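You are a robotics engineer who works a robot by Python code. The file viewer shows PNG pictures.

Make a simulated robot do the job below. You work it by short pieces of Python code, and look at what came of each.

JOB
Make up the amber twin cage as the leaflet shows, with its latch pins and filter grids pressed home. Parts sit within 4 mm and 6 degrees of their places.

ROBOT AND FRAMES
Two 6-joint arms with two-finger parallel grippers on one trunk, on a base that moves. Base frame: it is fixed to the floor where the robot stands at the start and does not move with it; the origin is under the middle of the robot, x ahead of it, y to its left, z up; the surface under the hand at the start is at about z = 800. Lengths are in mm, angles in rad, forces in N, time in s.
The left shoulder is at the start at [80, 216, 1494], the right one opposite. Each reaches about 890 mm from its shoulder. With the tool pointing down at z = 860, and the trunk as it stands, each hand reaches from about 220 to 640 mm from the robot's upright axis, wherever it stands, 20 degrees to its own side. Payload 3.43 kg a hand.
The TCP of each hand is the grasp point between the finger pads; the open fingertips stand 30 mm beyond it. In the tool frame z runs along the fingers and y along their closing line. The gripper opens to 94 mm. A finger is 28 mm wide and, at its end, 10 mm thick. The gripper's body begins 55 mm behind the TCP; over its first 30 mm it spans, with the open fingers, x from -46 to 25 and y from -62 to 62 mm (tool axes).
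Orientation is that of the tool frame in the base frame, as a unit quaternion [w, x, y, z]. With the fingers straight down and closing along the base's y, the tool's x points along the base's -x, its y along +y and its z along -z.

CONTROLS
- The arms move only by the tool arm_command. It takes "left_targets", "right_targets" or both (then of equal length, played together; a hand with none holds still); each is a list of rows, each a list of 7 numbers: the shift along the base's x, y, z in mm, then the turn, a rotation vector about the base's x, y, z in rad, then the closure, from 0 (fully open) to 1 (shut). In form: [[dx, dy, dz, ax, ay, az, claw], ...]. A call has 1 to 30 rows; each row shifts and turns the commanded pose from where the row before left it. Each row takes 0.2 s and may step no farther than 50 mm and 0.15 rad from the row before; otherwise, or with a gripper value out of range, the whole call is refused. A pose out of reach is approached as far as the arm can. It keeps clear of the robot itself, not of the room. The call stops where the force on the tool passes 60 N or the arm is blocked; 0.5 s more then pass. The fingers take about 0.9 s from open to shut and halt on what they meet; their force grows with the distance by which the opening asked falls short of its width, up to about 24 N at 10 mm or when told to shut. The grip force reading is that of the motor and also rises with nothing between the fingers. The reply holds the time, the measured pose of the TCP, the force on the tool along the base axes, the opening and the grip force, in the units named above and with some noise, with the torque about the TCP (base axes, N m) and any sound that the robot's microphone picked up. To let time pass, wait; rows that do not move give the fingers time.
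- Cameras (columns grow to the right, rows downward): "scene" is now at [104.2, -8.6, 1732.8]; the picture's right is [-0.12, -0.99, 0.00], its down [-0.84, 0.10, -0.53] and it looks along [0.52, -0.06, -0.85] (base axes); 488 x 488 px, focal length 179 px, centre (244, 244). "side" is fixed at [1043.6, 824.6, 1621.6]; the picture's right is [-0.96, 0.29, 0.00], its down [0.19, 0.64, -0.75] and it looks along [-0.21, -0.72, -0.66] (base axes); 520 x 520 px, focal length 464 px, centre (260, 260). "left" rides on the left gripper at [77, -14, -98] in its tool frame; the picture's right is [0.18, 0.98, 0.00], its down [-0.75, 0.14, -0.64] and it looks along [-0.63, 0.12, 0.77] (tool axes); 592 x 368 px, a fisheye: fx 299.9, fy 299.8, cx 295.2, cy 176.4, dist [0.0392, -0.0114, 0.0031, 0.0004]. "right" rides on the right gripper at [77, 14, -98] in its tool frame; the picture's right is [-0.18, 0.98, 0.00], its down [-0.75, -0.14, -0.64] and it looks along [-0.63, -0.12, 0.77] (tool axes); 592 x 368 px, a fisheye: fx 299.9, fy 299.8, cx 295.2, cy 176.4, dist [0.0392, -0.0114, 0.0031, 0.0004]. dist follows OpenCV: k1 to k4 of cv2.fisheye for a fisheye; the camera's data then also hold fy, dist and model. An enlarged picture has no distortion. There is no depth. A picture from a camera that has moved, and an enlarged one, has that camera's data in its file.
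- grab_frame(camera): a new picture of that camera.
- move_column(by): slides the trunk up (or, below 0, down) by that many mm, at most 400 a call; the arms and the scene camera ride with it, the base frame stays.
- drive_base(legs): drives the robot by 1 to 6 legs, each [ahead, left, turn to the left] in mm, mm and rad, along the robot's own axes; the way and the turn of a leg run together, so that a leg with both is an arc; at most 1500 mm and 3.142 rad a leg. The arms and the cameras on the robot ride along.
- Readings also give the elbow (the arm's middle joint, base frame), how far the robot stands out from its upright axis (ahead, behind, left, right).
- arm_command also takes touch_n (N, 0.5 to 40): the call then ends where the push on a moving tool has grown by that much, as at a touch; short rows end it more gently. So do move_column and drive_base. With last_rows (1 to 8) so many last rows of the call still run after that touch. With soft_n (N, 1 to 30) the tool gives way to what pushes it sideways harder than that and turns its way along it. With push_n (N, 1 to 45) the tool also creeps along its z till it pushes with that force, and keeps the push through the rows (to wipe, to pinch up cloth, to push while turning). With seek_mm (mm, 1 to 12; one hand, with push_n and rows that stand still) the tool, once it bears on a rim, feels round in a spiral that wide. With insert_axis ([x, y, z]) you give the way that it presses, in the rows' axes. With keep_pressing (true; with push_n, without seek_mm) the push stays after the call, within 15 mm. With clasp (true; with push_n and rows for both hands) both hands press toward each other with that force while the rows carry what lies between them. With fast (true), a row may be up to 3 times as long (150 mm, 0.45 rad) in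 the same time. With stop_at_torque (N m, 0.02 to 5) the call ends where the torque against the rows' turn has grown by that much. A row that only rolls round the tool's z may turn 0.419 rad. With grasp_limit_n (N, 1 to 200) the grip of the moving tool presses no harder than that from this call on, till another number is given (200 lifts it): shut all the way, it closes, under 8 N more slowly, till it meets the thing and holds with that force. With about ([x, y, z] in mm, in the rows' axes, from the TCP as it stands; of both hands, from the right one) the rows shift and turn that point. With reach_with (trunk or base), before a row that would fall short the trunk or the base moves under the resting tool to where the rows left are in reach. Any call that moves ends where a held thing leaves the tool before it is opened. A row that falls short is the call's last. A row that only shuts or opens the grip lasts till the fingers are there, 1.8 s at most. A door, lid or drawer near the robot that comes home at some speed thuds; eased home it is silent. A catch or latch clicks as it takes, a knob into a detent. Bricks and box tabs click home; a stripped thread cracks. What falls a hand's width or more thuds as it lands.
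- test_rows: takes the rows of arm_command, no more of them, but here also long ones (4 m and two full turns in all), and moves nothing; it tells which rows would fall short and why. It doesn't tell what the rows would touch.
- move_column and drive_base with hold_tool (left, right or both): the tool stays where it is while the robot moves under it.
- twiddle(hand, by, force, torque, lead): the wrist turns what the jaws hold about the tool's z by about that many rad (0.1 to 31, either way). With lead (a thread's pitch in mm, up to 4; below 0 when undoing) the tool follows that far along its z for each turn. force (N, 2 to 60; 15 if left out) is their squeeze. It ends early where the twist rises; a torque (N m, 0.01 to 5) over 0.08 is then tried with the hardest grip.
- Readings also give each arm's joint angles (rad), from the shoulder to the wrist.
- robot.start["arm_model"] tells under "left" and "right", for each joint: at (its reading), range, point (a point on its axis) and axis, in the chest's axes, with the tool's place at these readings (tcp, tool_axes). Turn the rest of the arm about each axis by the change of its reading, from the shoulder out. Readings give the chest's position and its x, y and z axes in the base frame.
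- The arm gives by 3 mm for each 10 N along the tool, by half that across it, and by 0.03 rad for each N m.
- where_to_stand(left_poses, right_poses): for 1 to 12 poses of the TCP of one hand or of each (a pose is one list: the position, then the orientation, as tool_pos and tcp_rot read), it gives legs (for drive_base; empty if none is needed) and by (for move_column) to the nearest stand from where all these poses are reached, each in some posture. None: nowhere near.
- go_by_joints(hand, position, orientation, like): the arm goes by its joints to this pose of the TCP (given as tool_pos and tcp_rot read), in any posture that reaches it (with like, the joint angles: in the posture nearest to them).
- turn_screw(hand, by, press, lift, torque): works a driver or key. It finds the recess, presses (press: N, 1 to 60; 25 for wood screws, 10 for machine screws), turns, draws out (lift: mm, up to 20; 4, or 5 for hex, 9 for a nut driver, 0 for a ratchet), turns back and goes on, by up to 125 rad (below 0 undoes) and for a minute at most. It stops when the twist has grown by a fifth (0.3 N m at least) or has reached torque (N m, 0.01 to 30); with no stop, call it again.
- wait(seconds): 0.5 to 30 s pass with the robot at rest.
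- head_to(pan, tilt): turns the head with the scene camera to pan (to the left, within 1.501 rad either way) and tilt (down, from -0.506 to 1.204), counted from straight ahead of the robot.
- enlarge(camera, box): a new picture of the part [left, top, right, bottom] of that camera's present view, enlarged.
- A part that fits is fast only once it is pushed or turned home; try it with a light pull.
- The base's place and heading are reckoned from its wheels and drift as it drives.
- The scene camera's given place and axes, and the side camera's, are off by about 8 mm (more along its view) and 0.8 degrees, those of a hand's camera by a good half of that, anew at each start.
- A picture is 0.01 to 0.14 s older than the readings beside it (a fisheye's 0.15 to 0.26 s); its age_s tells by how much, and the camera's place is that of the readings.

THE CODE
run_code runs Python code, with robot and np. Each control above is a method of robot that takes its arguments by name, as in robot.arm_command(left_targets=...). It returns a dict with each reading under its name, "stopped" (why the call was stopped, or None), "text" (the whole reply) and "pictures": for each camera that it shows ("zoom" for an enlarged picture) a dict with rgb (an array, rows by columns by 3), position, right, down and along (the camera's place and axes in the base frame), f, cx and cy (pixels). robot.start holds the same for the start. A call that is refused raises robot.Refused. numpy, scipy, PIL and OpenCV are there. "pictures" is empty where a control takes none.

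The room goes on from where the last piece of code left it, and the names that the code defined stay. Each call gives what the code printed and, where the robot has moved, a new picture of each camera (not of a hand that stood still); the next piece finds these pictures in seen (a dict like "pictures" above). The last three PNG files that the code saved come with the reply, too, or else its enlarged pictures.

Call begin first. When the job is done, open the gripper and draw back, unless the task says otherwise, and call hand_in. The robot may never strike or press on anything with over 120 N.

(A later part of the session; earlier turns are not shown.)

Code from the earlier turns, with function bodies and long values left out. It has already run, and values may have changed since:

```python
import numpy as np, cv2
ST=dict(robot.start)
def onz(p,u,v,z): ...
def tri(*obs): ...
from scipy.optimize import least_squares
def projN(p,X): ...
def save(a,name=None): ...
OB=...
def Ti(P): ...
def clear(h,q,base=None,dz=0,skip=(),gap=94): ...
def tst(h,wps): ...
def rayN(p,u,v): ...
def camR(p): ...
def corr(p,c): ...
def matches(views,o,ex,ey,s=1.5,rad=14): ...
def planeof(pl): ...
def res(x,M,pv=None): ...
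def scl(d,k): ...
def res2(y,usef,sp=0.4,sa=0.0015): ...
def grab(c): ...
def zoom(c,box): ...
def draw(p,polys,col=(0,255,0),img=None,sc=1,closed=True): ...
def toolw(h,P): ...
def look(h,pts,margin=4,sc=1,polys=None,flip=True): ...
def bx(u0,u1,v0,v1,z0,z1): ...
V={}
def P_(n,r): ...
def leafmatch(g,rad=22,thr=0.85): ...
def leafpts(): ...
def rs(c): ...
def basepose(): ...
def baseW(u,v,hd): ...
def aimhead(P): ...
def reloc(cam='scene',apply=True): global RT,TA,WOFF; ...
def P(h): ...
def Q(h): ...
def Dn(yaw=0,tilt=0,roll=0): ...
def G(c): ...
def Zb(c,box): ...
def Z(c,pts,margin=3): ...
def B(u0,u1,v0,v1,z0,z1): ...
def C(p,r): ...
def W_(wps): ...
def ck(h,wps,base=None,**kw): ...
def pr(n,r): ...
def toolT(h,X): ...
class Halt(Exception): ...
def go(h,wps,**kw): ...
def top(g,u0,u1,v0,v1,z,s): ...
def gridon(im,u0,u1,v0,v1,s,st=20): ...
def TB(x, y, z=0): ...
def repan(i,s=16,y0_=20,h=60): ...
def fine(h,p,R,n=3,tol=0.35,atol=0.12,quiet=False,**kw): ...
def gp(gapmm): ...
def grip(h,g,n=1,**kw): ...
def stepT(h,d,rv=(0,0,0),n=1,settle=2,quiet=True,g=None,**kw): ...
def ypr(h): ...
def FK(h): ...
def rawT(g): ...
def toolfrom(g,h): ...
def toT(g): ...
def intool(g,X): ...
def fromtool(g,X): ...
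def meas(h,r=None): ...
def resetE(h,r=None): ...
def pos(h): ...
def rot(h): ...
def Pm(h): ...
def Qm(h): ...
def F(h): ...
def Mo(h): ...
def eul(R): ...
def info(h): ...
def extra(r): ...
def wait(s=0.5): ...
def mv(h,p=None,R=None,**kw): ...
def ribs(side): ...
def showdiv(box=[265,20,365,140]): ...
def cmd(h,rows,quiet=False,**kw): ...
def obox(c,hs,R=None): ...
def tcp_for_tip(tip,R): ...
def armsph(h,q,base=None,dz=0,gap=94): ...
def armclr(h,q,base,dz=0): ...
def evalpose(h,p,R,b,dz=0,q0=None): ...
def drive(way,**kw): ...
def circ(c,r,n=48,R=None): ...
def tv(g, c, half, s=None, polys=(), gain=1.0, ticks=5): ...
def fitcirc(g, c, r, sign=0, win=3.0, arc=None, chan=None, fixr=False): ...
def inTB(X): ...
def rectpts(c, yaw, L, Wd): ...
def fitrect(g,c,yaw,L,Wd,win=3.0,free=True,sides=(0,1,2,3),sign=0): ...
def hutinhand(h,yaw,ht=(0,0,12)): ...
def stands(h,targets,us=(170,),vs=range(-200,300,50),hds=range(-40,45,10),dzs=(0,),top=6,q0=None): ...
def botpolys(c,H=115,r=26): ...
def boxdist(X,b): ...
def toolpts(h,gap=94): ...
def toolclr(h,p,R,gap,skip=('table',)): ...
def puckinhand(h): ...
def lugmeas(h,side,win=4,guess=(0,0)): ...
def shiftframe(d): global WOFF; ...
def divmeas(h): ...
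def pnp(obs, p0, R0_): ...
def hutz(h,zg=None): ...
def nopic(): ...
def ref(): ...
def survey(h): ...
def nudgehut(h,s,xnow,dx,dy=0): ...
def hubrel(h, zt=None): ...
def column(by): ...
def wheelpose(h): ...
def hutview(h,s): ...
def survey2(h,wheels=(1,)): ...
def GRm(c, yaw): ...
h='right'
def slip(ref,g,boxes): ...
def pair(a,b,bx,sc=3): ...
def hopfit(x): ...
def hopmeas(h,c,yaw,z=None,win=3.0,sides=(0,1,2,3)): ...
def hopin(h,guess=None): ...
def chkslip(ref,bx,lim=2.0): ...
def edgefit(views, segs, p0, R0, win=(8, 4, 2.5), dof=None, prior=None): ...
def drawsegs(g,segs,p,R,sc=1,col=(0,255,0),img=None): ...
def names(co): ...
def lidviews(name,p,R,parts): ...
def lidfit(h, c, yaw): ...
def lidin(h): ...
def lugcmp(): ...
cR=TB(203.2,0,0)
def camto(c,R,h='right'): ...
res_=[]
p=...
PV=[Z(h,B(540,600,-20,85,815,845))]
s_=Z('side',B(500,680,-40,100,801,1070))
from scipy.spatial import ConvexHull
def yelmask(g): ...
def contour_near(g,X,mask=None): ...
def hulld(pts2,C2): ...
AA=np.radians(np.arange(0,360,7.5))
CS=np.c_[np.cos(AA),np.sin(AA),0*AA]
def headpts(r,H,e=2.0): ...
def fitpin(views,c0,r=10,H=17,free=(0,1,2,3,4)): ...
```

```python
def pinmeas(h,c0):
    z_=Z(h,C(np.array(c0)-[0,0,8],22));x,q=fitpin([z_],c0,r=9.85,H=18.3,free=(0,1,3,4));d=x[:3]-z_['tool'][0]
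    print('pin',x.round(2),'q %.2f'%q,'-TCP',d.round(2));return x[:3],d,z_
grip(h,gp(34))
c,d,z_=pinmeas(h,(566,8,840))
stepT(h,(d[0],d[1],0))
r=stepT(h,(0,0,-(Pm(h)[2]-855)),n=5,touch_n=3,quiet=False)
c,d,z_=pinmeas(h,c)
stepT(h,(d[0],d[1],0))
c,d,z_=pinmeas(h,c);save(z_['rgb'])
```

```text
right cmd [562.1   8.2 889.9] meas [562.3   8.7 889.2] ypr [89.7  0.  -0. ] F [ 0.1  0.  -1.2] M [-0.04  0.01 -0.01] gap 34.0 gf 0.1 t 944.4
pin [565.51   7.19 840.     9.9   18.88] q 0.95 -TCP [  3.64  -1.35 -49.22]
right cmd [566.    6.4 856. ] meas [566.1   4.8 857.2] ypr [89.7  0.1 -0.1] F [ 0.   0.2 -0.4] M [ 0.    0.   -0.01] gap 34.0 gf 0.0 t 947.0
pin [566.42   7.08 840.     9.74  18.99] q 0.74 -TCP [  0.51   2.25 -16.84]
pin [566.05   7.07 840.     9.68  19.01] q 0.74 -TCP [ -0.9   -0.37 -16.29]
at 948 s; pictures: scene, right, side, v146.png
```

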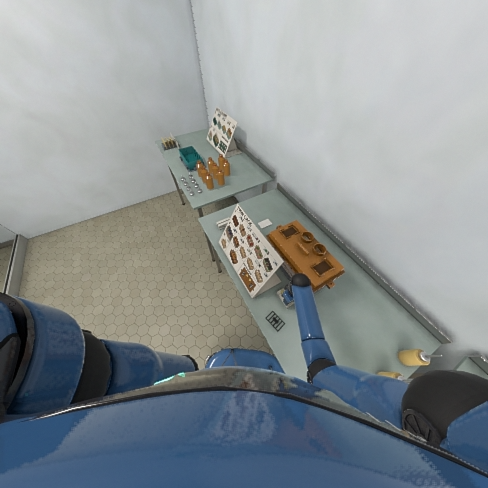

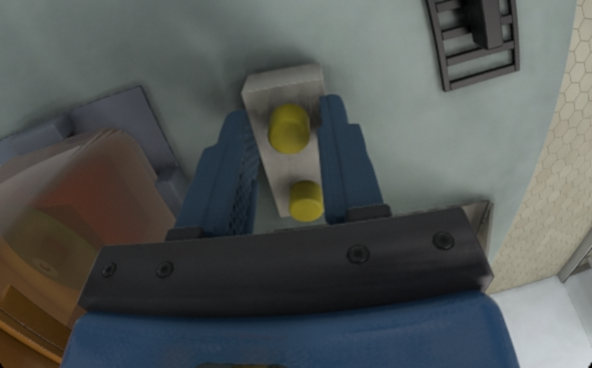

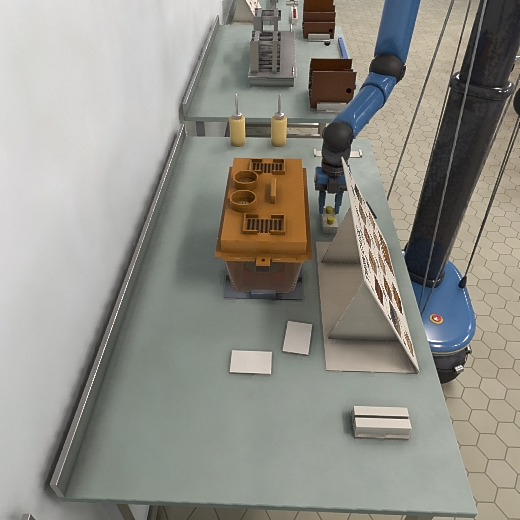

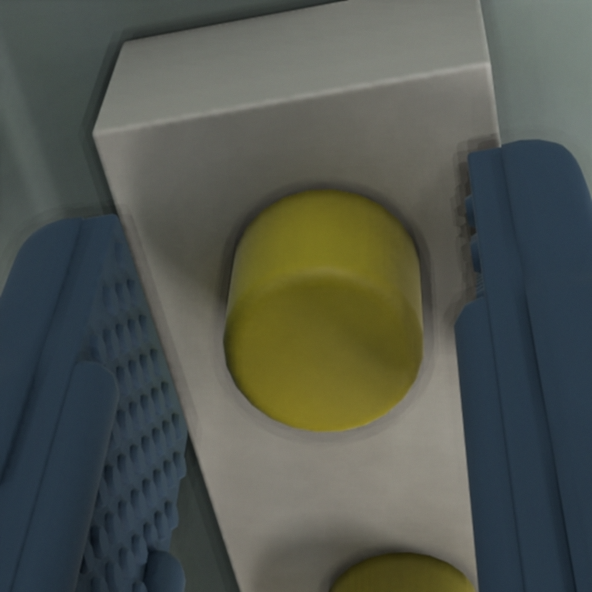

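```python
stepT(h,(-0.7,0,0))
r=stepT(h,(0,0,-2.3),n=2,touch_n=3,quiet=False)
grip(h,gp(24));grip(h,1.0,2)
pref=G(h);PB=[(268,98,310,125),(268,125,310,158)]
r=stepT(h,(0,0,10),n=4,touch_n=6,quiet=False);chkslip(pref,PB,3)
r=stepT(h,(0,0,25),n=5,touch_n=6,quiet=False);chkslip(pref,PB,3)
p=Pm(h);z_=Z(h,C(p+[0,0,-35],28));s_=Z('side',C(p+[0,0,-40],40));save(np.hstack([cv2.resize(z_['rgb'],(700,700),interpolation=cv2.INTER_CUBIC),cv2.resize(s_['rgb'],(700,700),interpolation=cv2.INTER_CUBIC)]))
V['pin_in']=z_;V['pin_side']=s_
```

```text
right cmd [566.    8.3 854. ] meas [563.3   7.3 854.4] ypr [89.7  0.1 -0.1] F [-0.6  0.6  0.5] M [-0.01 -0.    0.  ] gap 34.0 gf 0.1 t 949.6
right cmd [566.    8.3 854. ] meas [563.4   7.4 854.3] ypr [89.7  0.1 -0.1] F [ 0.5 -0.5  0.4] M [-0.02  0.03 -0.05] gap 23.6 gf 0.0 t 950.1
right cmd [566.    8.3 854. ] meas [565.2   8.1 853.6] ypr [89.7  0.1 -0.2] F [ 2.5 -1.   0.9] M [-0.02 -0.07  0.03] gap 18.4 gf 23.9 t 950.9
right cmd [566.    8.2 863.7] meas [566.2   7.8 862.9] ypr [89.8  0.1 -0. ] F [-0.6  0.2 -0.2] M [0.04 0.03 0.04] gap 18.4 gf 24.1 t 952.3
z 863 [(0.25, -1.5, 0.92), (0.0, 0.0, 0.99)]
right cmd [566.2   8.5 888.5] meas [566.6   9.3 887.8] ypr [89.7  0.1 -0. ] F [ 0.1  1.5 -0.2] M [-0.01 -0.   -0.01] gap 18.7 gf 24.0 t 953.9
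z 888 [(4.75, 1.0, 0.2), (0.25, -1.0, 0.9)]
Traceback (most recent call last):
  File "code190", line 6, in <module>
    r=stepT(h,(0,0,25),n=5,touch_n=6,quiet=False);chkslip(pref,PB,3)
                                                  ~~~~~~~^^^^^^^^^^^
  File "code145", line 6, in chkslip
    if m>lim: save(np.hstack([ref['rgb'],g['rgb']]));raise Halt('slip')
                                                     ^^^^^^^^^^^^^^^^^^
Halt: slip
at 954 s; pictures: scene, right, side, v147.png
```

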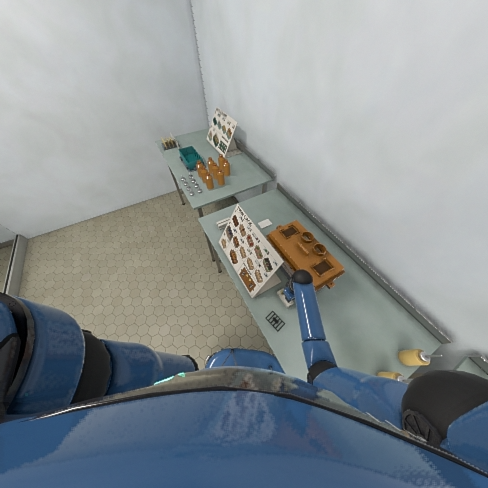

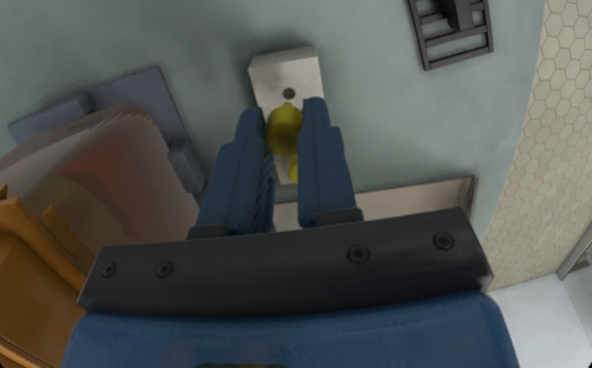

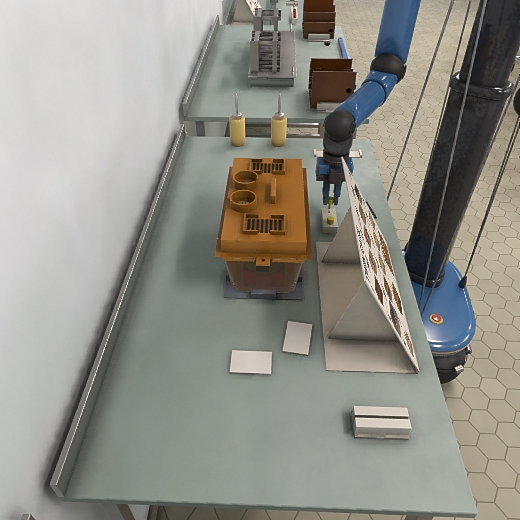

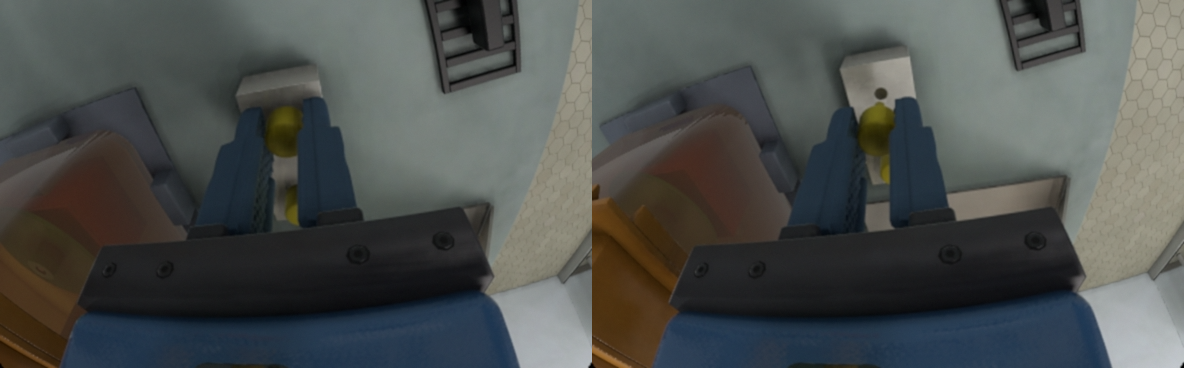

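```python
p=Pm(h);z_=Z(h,C(p+[0,0,-35],22));s_=Z('side',C(p+[0,0,-40],35));save(np.hstack([cv2.resize(cv2.convertScaleAbs(z_['rgb'],alpha=1.4),(750,750),interpolation=cv2.INTER_CUBIC),cv2.resize(s_['rgb'],(750,750),interpolation=cv2.INTER_CUBIC)]))
V['pin_in']=z_;V['pin_side']=s_
sc=Z('scene',C(p+[0,0,-40],45));save(sc['rgb'])
```

```text
at 954 s; pictures: v148.png, v149.png
```

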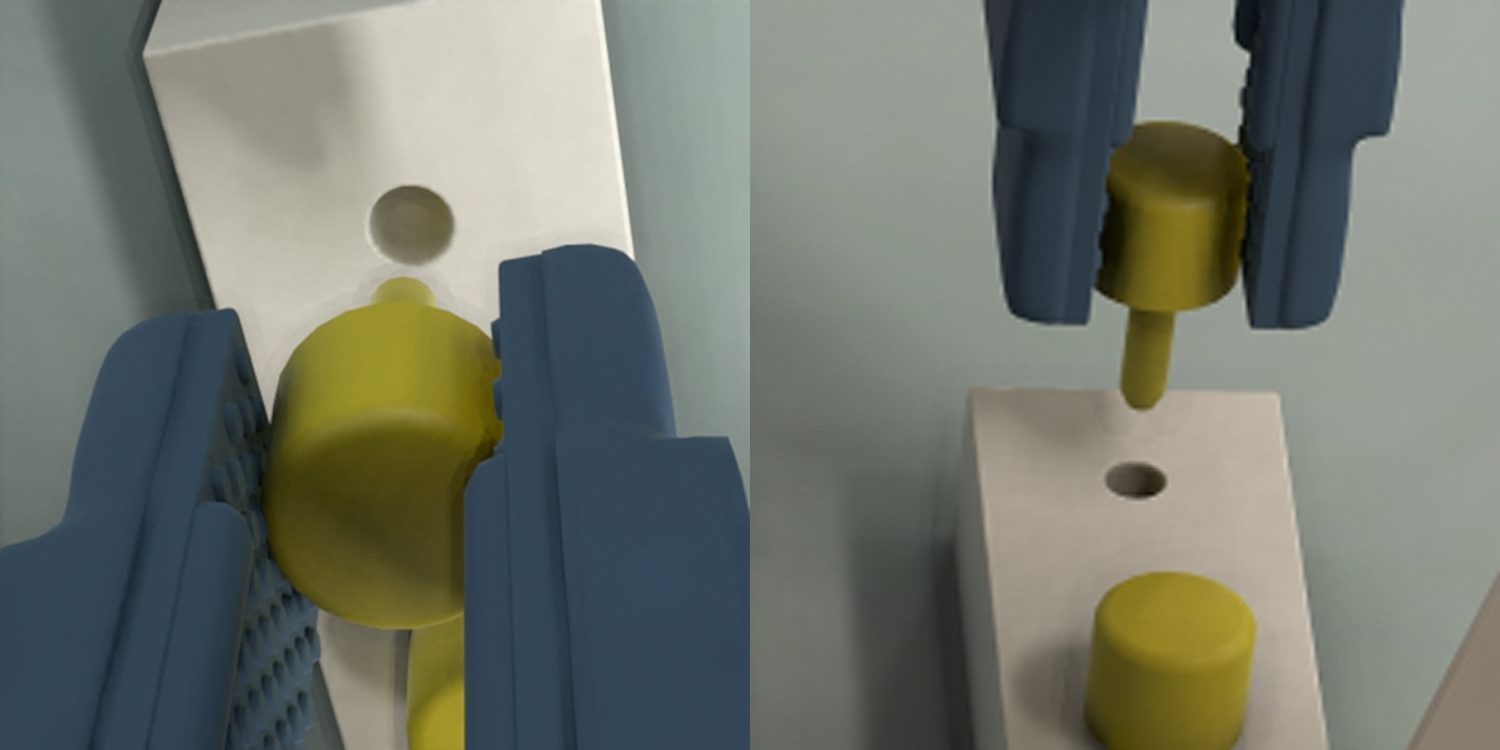

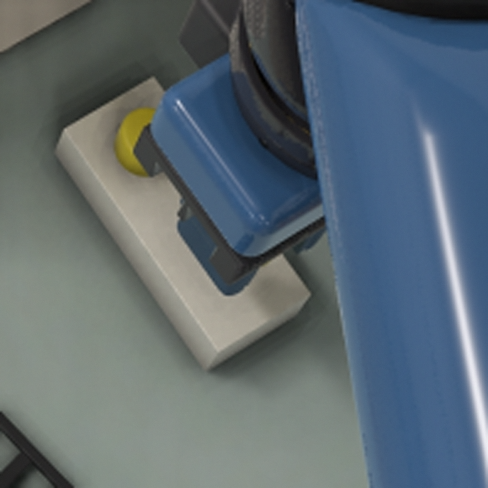

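```python
k=592/750
tp,tR=z_['tool']
X=onz(z_,404*k,310*k,tp[2]-49.5);print('tip',(tR.T@(X-tp)).round(2))
X=onz(z_,411*k,225*k,822.3);print('hole',X.round(2),(tR.T@(X-tp)).round(2))
def pinblob(h):
    g=G(h);m=yelmask(g)[90:175,255:315];m=cv2.morphologyEx(m,cv2.MORPH_OPEN,np.ones((2,2),np.uint8));n,lab,st,ce=cv2.connectedComponentsWithStats(m)
    if n<2: return None
    k=1+st[1:,4].argmax();return (int(st[k,1]+90),int(st[k,1]+st[k,3]+90),int(st[k,4]),round(float(ce[k,0]+255),1),round(float(ce[k,1]+90),1))
def pinchk(ref,lim=2.5):
    b=pinblob(h);print('z %.0f'%Pm(h)[2],b,'gap',ST[h+'_opening'] if h+'_opening' in ST else '')
    if b is None or abs(b[4]-ref[4])>lim: raise Halt('pin moved')
go(h,[((566,-50,892),Dn(90)),((600,-120,892),Dn(90)),((680,-150,892),Dn(90))],gap=19,step=15,verbose=False,skip=('pins',))
pb=pinblob(h);print(pb)
for zt in(920,950,975,1000,1015):
    go(h,[((700,-150,zt),Dn(90))],gap=19,step=10,verbose=False,quiet=True);pinchk(pb)
```

```text
tip [ 0.41 -0.41 49.5 ]
hole [566.38   8.18 822.3 ] [ 0.8  -0.05 65.52]
[566. -50. 892.] err 0.0 mar 0.44 [ 0.02 -0.15  0.    1.72  0.   -1.56 -0.63] clr (15, 'lidfl', 'body')
[ 600. -120.  892.] err 0.0 mar 0.45 [ 0.27 -0.23  0.    1.78  0.   -1.55 -0.89] clr (11, 'lidfl', 'body')
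[ 680. -150.  892.] err 0.0 mar 0.44 [ 0.5  -0.09  0.    1.65  0.   -1.56 -1.12] clr (45, 'lidfl', 'body')
NOT RUN
Traceback (most recent call last):
  File "code192", line 12, in <module>
    go(h,[((566,-50,892),Dn(90)),((600,-120,892),Dn(90)),((680,-150,892),Dn(90))],gap=19,step=15,verbose=False,skip=('pins',))
    ~~^^^^^^^^^^^^^^^^^^^^^^^^^^^^^^^^^^^^^^^^^^^^^^^^^^^^^^^^^^^^^^^^^^^^^^^^^^^^^^^^^^^^^^^^^^^^^^^^^^^^^^^^^^^^^^^^^^^^^^^^
  File "code35", line 4, in go
    if not path(h,W_(wps),**kw): raise Halt('go')
                                 ^^^^^^^^^^^^^^^^
Halt: go
at 954 s; pictures: none, as the robot has not moved
```

```python
go(h,[((566,-60,892),Dn(90)),((585,-135,892),Dn(90)),((690,-160,892),Dn(90))],gap=19,step=15,verbose=True,skip=('pins',),mind=12)
pb=pinblob(h);print(pb)
for zt in(920,950,975,1000,1015):
    go(h,[((720,-150,zt),Dn(90))],gap=19,step=10,verbose=False,quiet=True);pinchk(pb)
```

```text
[566. -60. 892.] err 0.0 mar 0.45 [ 0.04 -0.18  0.    1.74  0.   -1.56 -0.65] clr (15, 'lidfl', 'body')
[ 585. -135.  892.] err 0.0 mar 0.45 [ 0.28 -0.29  0.    1.83  0.   -1.54 -0.9 ] clr (24, 'lidfl', 'body')
[ 690. -160.  892.] err 0.0 mar 0.44 [ 0.54 -0.07  0.    1.64  0.   -1.56 -1.16] clr (55, 'llugR', 'body')
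right cmd [ 689.8 -160.   892.5] meas [ 689.  -159.9  894. ] ypr [90.2 -0.1 -0. ] F [ 0.1 -0.5  0.2] M [-0.03 -0.03  0.  ] gap 18.4 gf 24.1 t 958.4
(104, 156, 1428, 284.3, 130.4)
z 921 (104, 156, 1400, 284.2, 130.3) gap 
z 951 (104, 156, 1394, 284.1, 130.3) gap 
z 975 (104, 157, 1414, 284.2, 130.5) gap 
z 1000 (104, 156, 1400, 284.2, 130.3) gap 
z 1017 (104, 157, 1411, 284.2, 130.4) gap
at 964 s; pictures: scene, right, side
```

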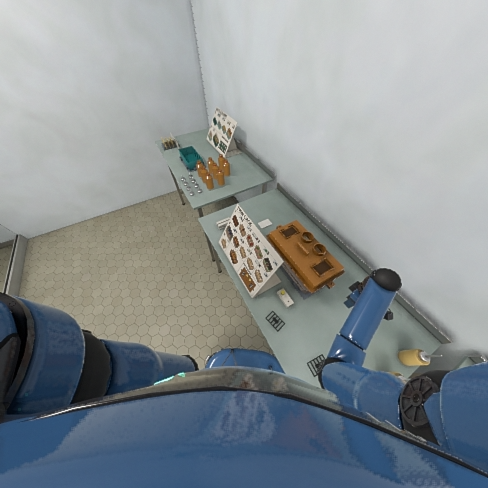

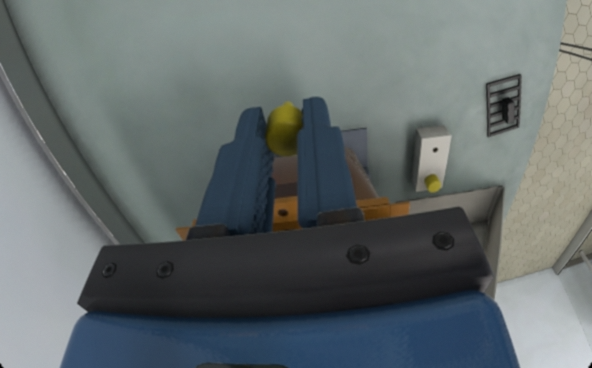

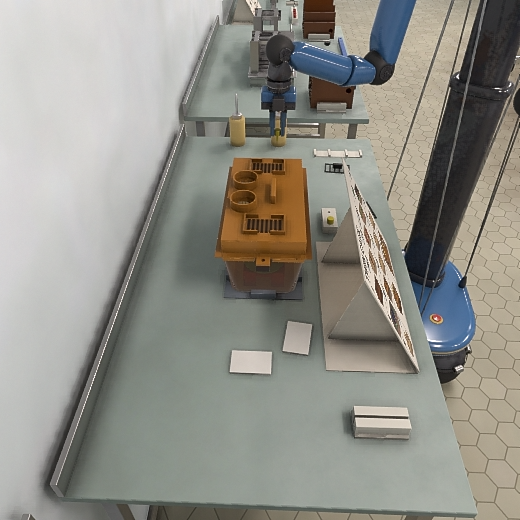

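```python
TIP=np.array([0.5,-0.3,52.5])
def holemeas(h,c0,r=4.65,arc=None):
    z_=Z(h,C(c0,18));f=fitcirc(z_,c0,r,win=3,fixr=True,arc=arc);f=fitcirc(z_,f[0],r,win=0.8,arc=arc);tp,tR=z_['tool'];tip=tp+tR@TIP;d=f[0]-tip
    print('hole',f[0].round(2),'r %.2f q %.2f'%f[1:],'- tip',d.round(2));return f[0],d,z_
go(h,[((cR[0]-1.5,cR[1]-2,1022),Dn(90))],gap=19,step=12,verbose=True);pinchk(pb)
cH=np.array([cR[0]-1.5,cR[1]-2,948.5])
cH,d,z_=holemeas(h,cH)
save(draw(z_,[circ(cH,4.65)],sc=1.3))
```

```text
[ 745.  -50. 1022.] err 0.0 mar 0.07 [ 0.36  0.23  0.    1.68 -0.   -1.91 -0.97] clr (16, 'lid', 'finger')
right cmd [ 745.   -49.7 1021.8] meas [ 744.3  -49.  1021.1] ypr [90.2 -0.1 -0.1] F [ 0.6 -0.7  0.5] M [ 0.    0.02 -0.02] gap 18.4 gf 24.0 t 966.9
z 1021 (103, 157, 1465, 284.2, 129.7) gap 
hole [744.32 -47.66 948.5 ] r 4.56 q 1.00 - tip [ -0.08   1.56 -20.23]
at 967 s; pictures: scene, right, side, v150.png
```

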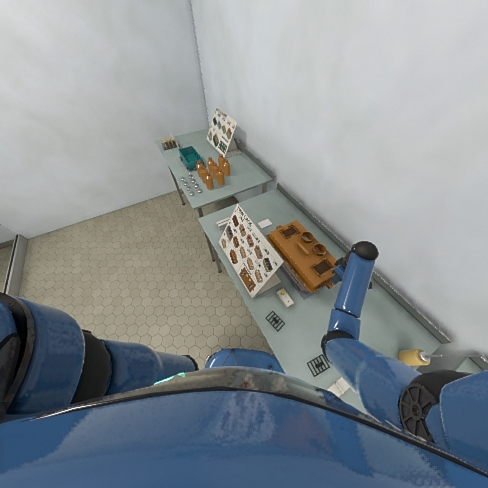

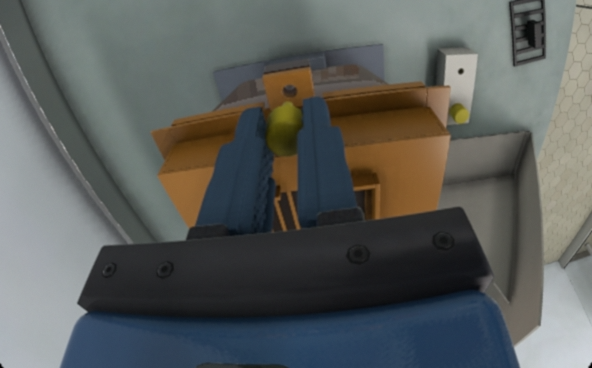

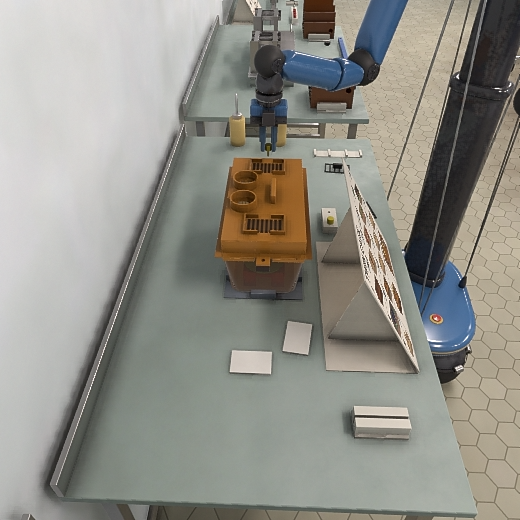

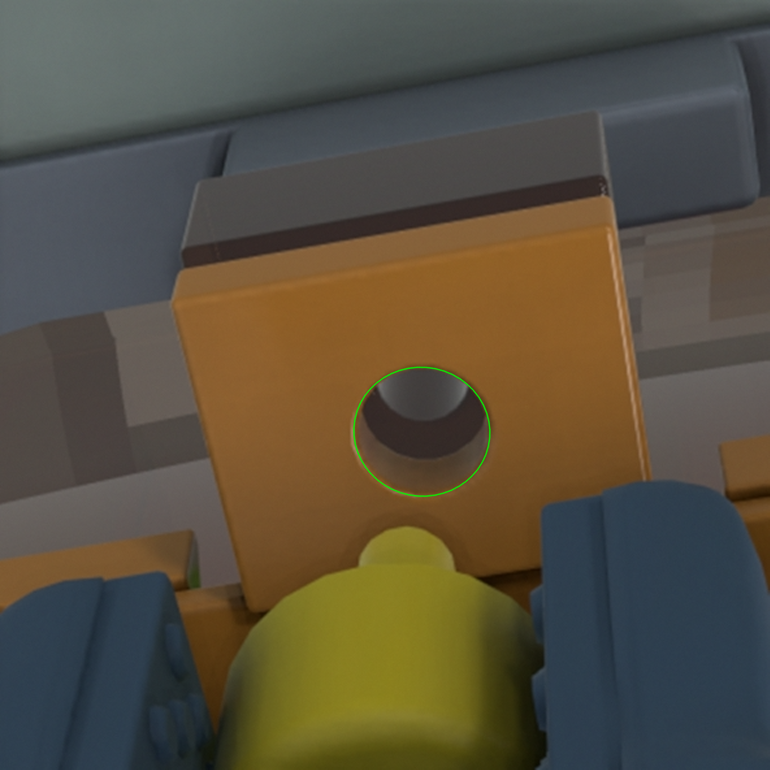

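```python
stepT(h,(-0.1,1.1,0))
r=stepT(h,(0,0,-14),n=3,touch_n=3,quiet=False)
cH,d,z_=holemeas(h,cH,arc=(190,350))
tp,tR=z_['tool']
save(draw(z_,[circ(cH,4.65),circ(tp+tR@(TIP-[0,0,3]),3.0)],sc=1.3))
```

```text
right cmd [ 744.9  -48.6 1007.5] meas [ 745.1  -48.6 1006.6] ypr [90.2 -0.1 -0.1] F [-0.5  0.6  0.4] M [-0.01  0.01  0.01] gap 18.4 gf 23.9 t 969.1
hole [745.29 -47.04 948.5 ] r 4.56 q 1.00 - tip [-0.13  1.8  -5.43]
at 969 s; pictures: scene, right, side, v151.png
```

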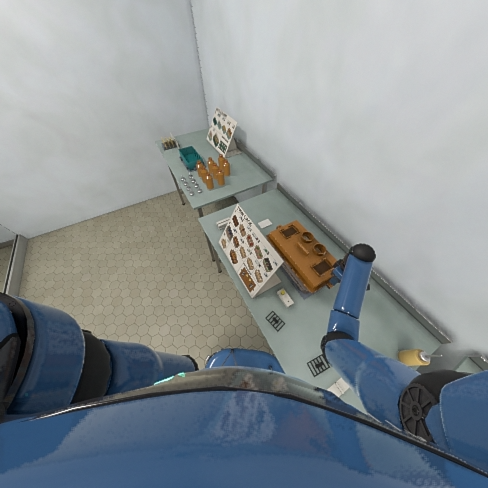

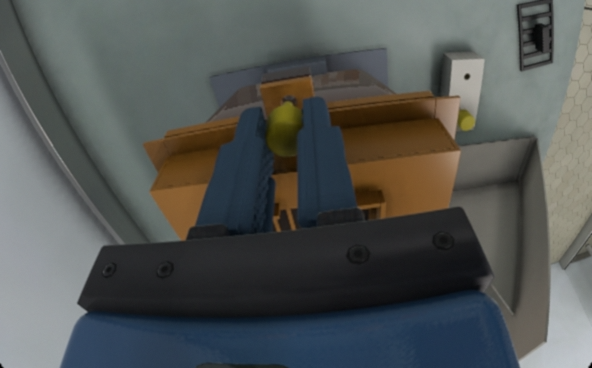

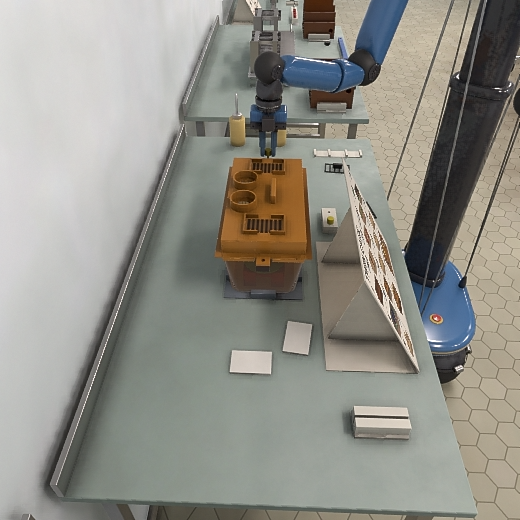

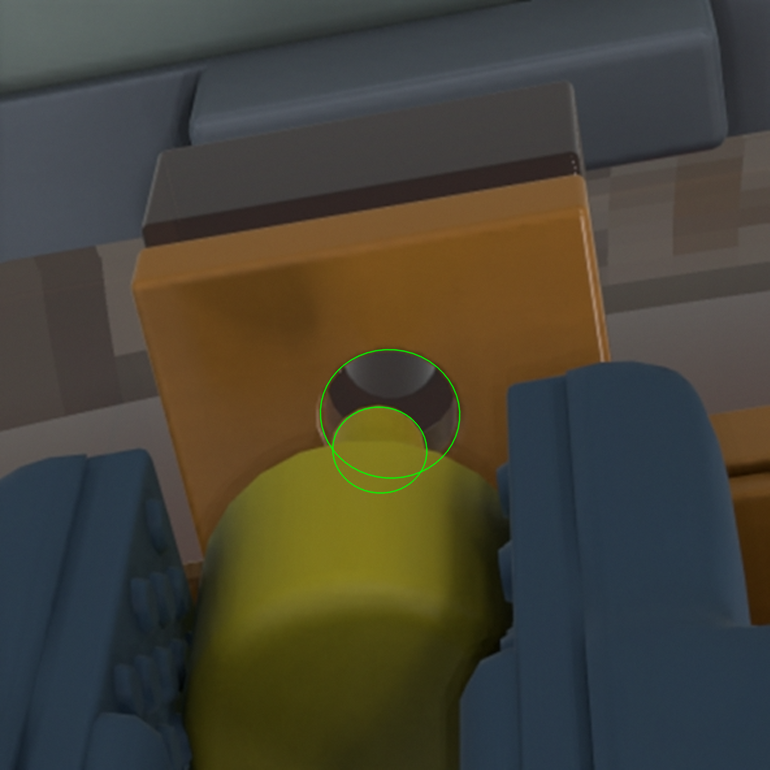

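```python
stepT(h,(-0.1,1.4,0))
def snd(r): return [l for l in r['text'].split('\n') if 'sound' in l.lower() or 'click' in l.lower()]
for i in range(13):
    r=stepT(h,(0,0,-2.0),n=1,settle=2,touch_n=6)
    print(i,P(h).round(1),Pm(h).round(1),F(h).round(1),Mo(h).round(2),snd(r))
    if r['stopped'] or F(h)[2]>4: break
z_=Z(h,C(cH+[0,0,5],22));save(cv2.resize(z_['rgb'],None,fx=1.3,fy=1.3,interpolation=cv2.INTER_CUBIC));print(pinblob(h))
```

```text
0 [ 744.8  -47.2 1005.5] [ 745.1  -48.2 1004.7] [-0.4  0.9  0.5] [-0.03  0.02 -0.01] []
1 [ 744.8  -47.2 1003.5] [ 745.9  -49.4 1002.7] [ 0.9  0.4 -0.5] [-0.02 -0.02 -0.03] []
2 [ 744.8  -47.2 1001.5] [ 745.8  -48.5 1000.4] [ 0.2 -0.3  0.1] [-0.03  0.   -0.01] []
3 [744.8 -47.2 999.5] [745.5 -48.4 998.2] [-0.1  0.5  0.1] [ 0.01 -0.03 -0.02] []
4 [744.8 -47.2 997.5] [744.9 -48.  996.7] [ 0.6 -0.3 -0.5] [-0.03 -0.01  0.02] []
5 [744.8 -47.2 995.5] [745.3 -46.7 995. ] [ 0.5 -0.8  0.3] [ 0.04 -0.02  0.02] []
6 [744.8 -47.2 993.5] [745.6 -46.5 992.3] [-0.8  0.9  0.8] [0.05 0.01 0.03] []
7 [744.8 -47.2 991.5] [746.3 -47.  992.5] [-2.8  1.3  2.5] [0.05 0.12 0.03] []
8 [744.8 -47.2 989.5] [745.7 -47.1 991.4] [-1.2  1.2  3.2] [ 0.01  0.06 -0.01] []
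9 [744.8 -47.2 987.5] [745.6 -47.9 989.4] [-1.1 -0.1  2.6] [-0.02  0.04 -0.01] []
10 [744.8 -47.2 985.5] [745.6 -46.4 985.7] [-2.   1.5  1.9] [ 0.01  0.07 -0.02] []
11 [744.8 -47.2 983.5] [745.5 -46.5 984.6] [-2.2  1.1  3.9] [0.04 0.14 0.  ] []
12 [744.8 -47.2 981.5] [746.2 -45.6 983.4] [-2.8  1.4  6.3] [0.07 0.06 0.02] []
(105, 158, 1493, 284.0, 130.2)
at 980 s; pictures: scene, right, side, v152.png
```

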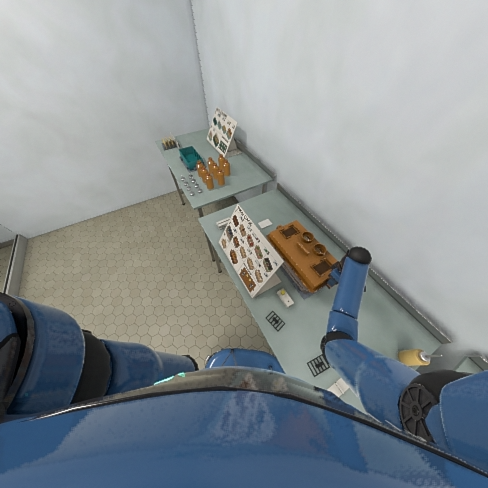

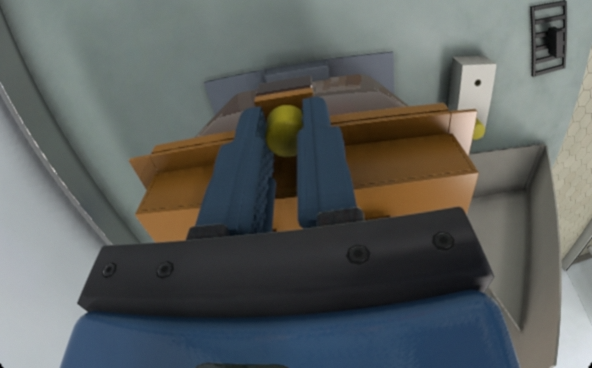

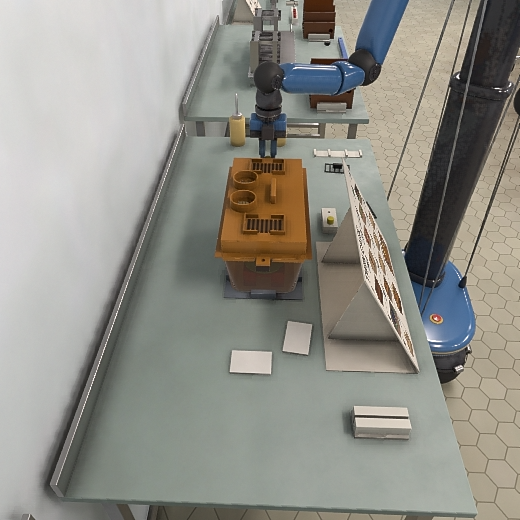

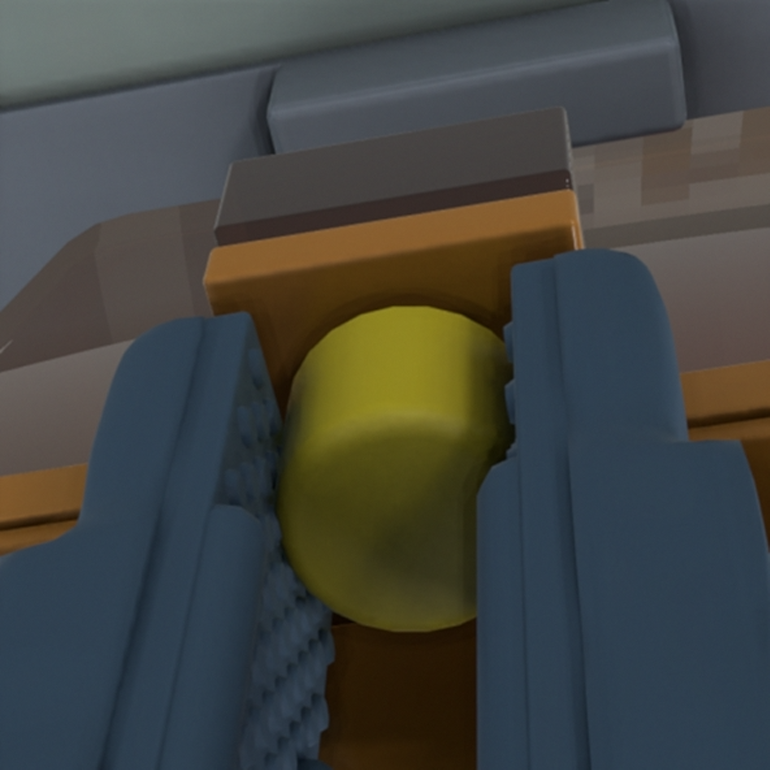

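```python
stepT(h,(-0.5,0.2,0))
for i in range(9):
    r=stepT(h,(0,0,-1.0),n=1,settle=2)
    print(i,P(h).round(1),Pm(h).round(1),F(h).round(1),Mo(h).round(2),snd(r),pinblob(h))
    if r['stopped'] or F(h)[2]>22: break
z_=Z(h,C(cH+[0,0,5],22));save(cv2.resize(z_['rgb'],None,fx=1.3,fy=1.3,interpolation=cv2.INTER_CUBIC))
```

```text
0 [744.3 -47.  980.5] [745.9 -46.2 983. ] [-0.7  0.2  7.2] [0.01 0.06 0.01] [] (105, 158, 1497, 284.0, 130.2)
1 [744.3 -47.  979.5] [745.9 -46.2 982.7] [-0.8 -0.5  7.7] [-0.02  0.04  0.  ] [] (105, 158, 1499, 284.0, 130.2)
2 [744.3 -47.  978.5] [745.2 -46.9 983. ] [-0.6 -0.6  9.8] [-0.04  0.04 -0.01] [] (105, 158, 1500, 284.0, 130.2)
3 [744.3 -47.  977.5] [745.2 -46.9 982.8] [-1.  -0.  11.1] [-0.04  0.03  0.  ] [] (105, 158, 1494, 284.1, 130.1)
4 [744.3 -47.  976.5] [745.1 -46.7 979.8] [-0.4 -0.3  7.4] [-0.01  0.03  0.02] [] (105, 158, 1492, 284.0, 130.3)
5 [744.3 -47.  975.5] [745.7 -46.1 979.7] [0.1 1.2 6.8] [ 0.03 -0.01  0.  ] [] (106, 158, 1494, 284.1, 130.4)
  | heard: snap
6 [744.3 -47.  974.5] [745.8 -45.8 978.5] [-0.7  1.5  8. ] [0.04 0.   0.02] [] (105, 158, 1487, 284.1, 130.3)
7 [744.3 -47.  973.5] [745.8 -45.8 978.1] [-0.1  0.9  7.9] [ 0.    0.02 -0.01] [] (106, 158, 1472, 284.1, 130.3)
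8 [744.3 -47.  972.5] [745.8 -45.8 978. ] [-0.2 -0.1  9.6] [-0.02  0.04  0.02] [] (106, 158, 1470, 284.0, 130.3)
at 987 s; pictures: scene, right, side, v153.png
```

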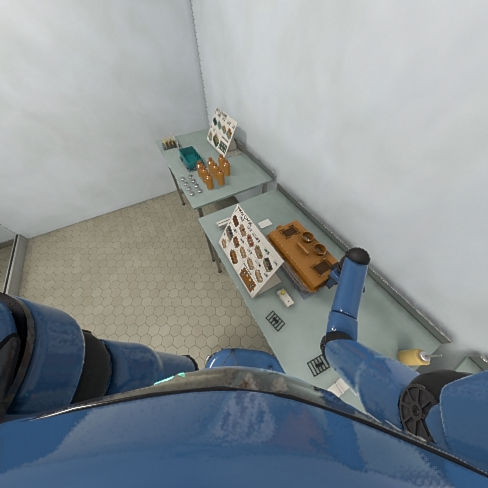

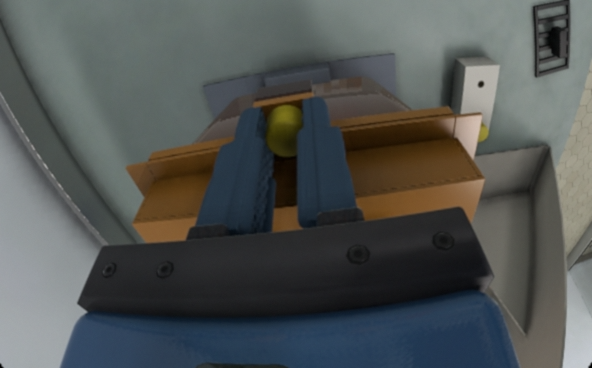

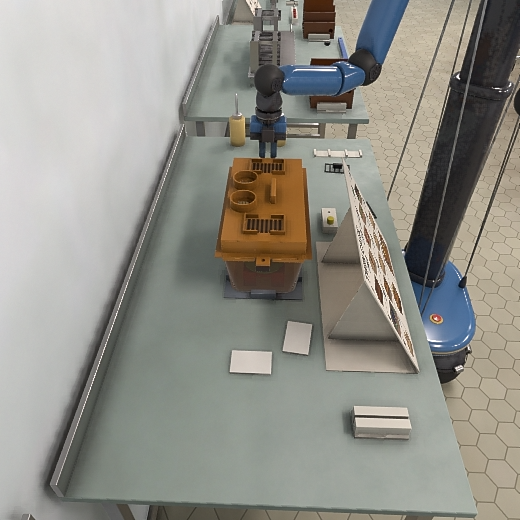

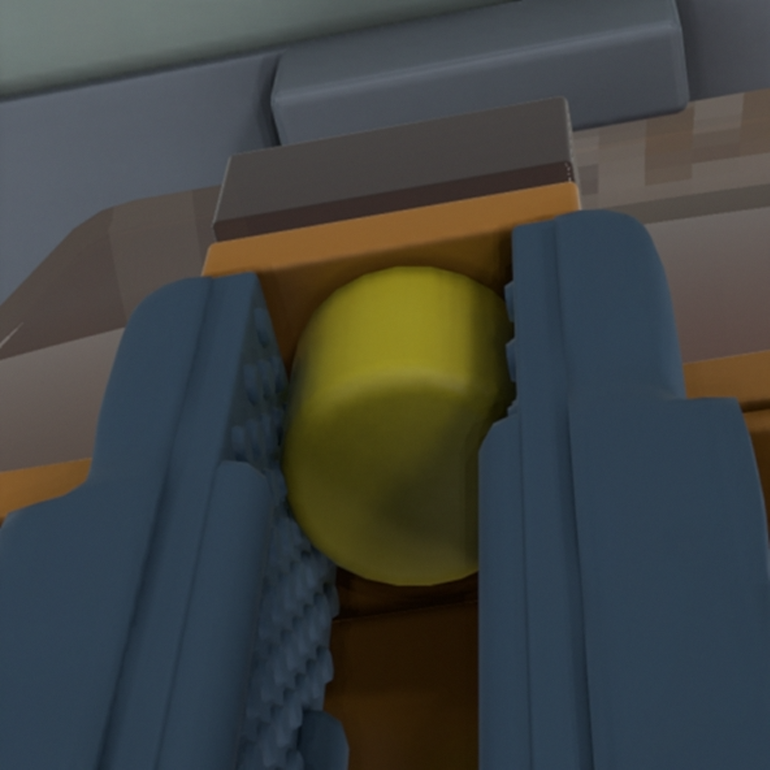

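```python
for i in range(5):
    r=stepT(h,(0,0,-1.0),n=1,settle=2)
    print(i,P(h).round(1),Pm(h).round(1),F(h).round(1),Mo(h).round(2),pinblob(h))
    if r['stopped'] or F(h)[2]>17: break
zb=Pm(h)[2]
stepT(h,(0,0,zb-P(h)[2]-1),n=3,quiet=False)
for i in range(6):
    r=stepT(h,(0,0,0.8),n=1,settle=3)
    print(i,P(h).round(1),Pm(h).round(1),F(h).round(1),Mo(h).round(2),pinblob(h))
    if r['stopped'] or F(h)[2]<-2.8: break
```

```text
0 [744.3 -47.  971.5] [745.8 -45.8 978. ] [-0.1  0.3 14.6] [-0.02  0.09 -0.05] (106, 158, 1491, 284.1, 130.5)
1 [744.3 -47.  970.5] [745.7 -46.8 978.1] [-0.9  0.  17.5] [-0.06  0.05  0.  ] (106, 158, 1486, 284.0, 130.5)
right cmd [744.7 -46.6 977.3] meas [745.8 -45.5 977.9] ypr [89.8  0.1 -0. ] F [0.8 1.7 1.3] M [ 0.04 -0.01 -0.03] gap 18.4 gf 24.2 t 989.7
0 [744.7 -46.6 978.1] [745.8 -45.5 977.9] [0.3 1.4 2. ] [ 0.08 -0.04  0.  ] (106, 158, 1487, 284.0, 130.6)
1 [744.7 -46.6 978.9] [745.8 -45.6 977.9] [ 1.7  2.4 -1.9] [ 0.1  -0.09 -0.03] (106, 158, 1491, 284.0, 130.6)
2 [744.7 -46.6 979.7] [745.8 -45.6 977.9] [ 1.8  3.1 -1.5] [ 0.06 -0.06 -0.02] (106, 158, 1495, 284.1, 130.6)
3 [744.7 -46.6 980.5] [746.1 -46.1 976.9] [-0.1 -0.  -5. ] [ 0.05  0.01 -0.01] (106, 158, 1484, 284.1, 130.6)
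at 993 s; pictures: scene, side
```

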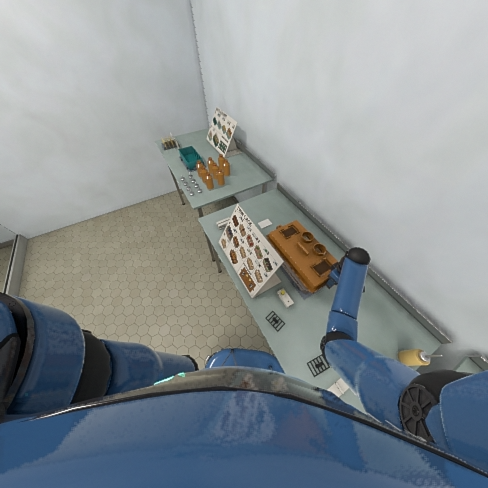

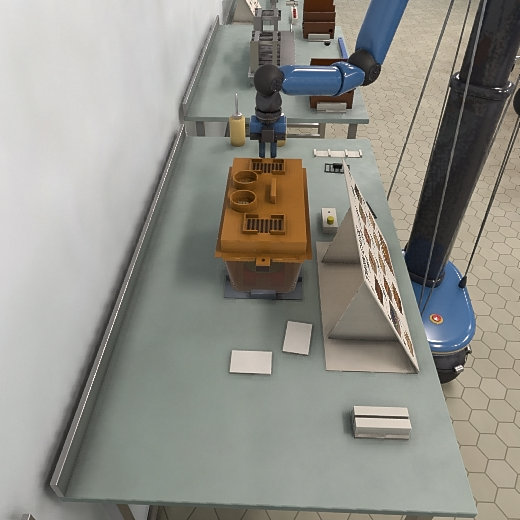

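```python
stepT(h,(0,0,-2.5),n=2,quiet=False)
grip(h,gp(26));grip(h,gp(34),2)
stepT(h,(0,0,30),n=3,quiet=False)
OB['pinR']=('c',np.array([745.5,-47.0]),10.5,945,967)
go(h,[((735,-130,1000),Dn(90)),((690,-160,930),Dn(90))],gap=34,verbose=False,mind=10)
z_=Z(h,C([745.5,-47,948],30));save(z_['rgb'])
go(h,[((585,-135,892),Dn(90)),((566,-60,885),Dn(90)),((564,30,882),Dn(90))],gap=34,verbose=True,skip=('pins',),mind=10)
c,d,z_=pinmeas(h,(566.5,58,840))
s_=Z('side',B(500,680,-40,100,801,1070));save(cv2.resize(s_['rgb'],None,fx=1.6,fy=1.6,interpolation=cv2.INTER_CUBIC))
```

```text
right cmd [744.7 -46.6 978. ] meas [746.  -46.2 976.8] ypr [89.8  0.1  0.1] F [0.8 1.5 0.1] M [ 0.06 -0.03  0.02] gap 18.4 gf 24.1 t 994.2
right cmd [744.7 -46.6 978. ] meas [744.7 -47.9 977.5] ypr [89.7  0.1  0.1] F [ 0.4 -1.2 -0.2] M [0.01 0.   0.03] gap 26.3 gf 0.1 t 995.1
right cmd [744.7 -46.6 978. ] meas [744.8 -47.4 977.4] ypr [89.7  0.1  0.1] F [0.6 0.7 0.1] M [-0.01  0.02  0.01] gap 34.4 gf 0.0 t 996.0
right cmd [ 745.   -46.9 1007.6] meas [ 745.7  -47.7 1006.3] ypr [89.7  0.1  0.1] F [ 0.8 -0.3 -0.1] M [ 0.04 -0.04  0.01] gap 34.4 gf 0.1 t 997.1
right cmd [ 690.2 -159.8  929.9] meas [ 690.7 -159.2  929.7] ypr [89.8  0.1  0.1] F [-0.6 -0.5 -0.3] M [-0.01  0.03  0.03] gap 34.4 gf 0.1 t 999.0
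[ 585. -135.  892.] err 0.0 mar 0.35 [ 0.28 -0.29  0.    1.84  0.   -1.55 -0.9 ] clr (55, 'lidfl', 'body')
[566. -60. 885.] err 0.0 mar 0.46 [ 0.04 -0.18  0.    1.72  0.   -1.54 -0.65] clr (15, 'lidfl', 'body')
[564.  30. 882.] err 0.0 mar 0.47 [-0.12  0.03  0.    1.49  0.   -1.53 -0.5 ] clr (16, 'lidfl', 'body')
right cmd [564.5  29.3 882.7] meas [566.   27.  884.7] ypr [90.2  0.1  0.1] F [ 0.1 -0.7  0.9] M [-0.03 -0.02  0.  ] gap 34.4 gf 0.0 t 1001.4
pin [566.92  57.18 840.     9.91  18.31] q 0.88 -TCP [  1.06  30.11 -44.67]
at 1001 s; pictures: scene, right, side, v154.png, v155.png
```

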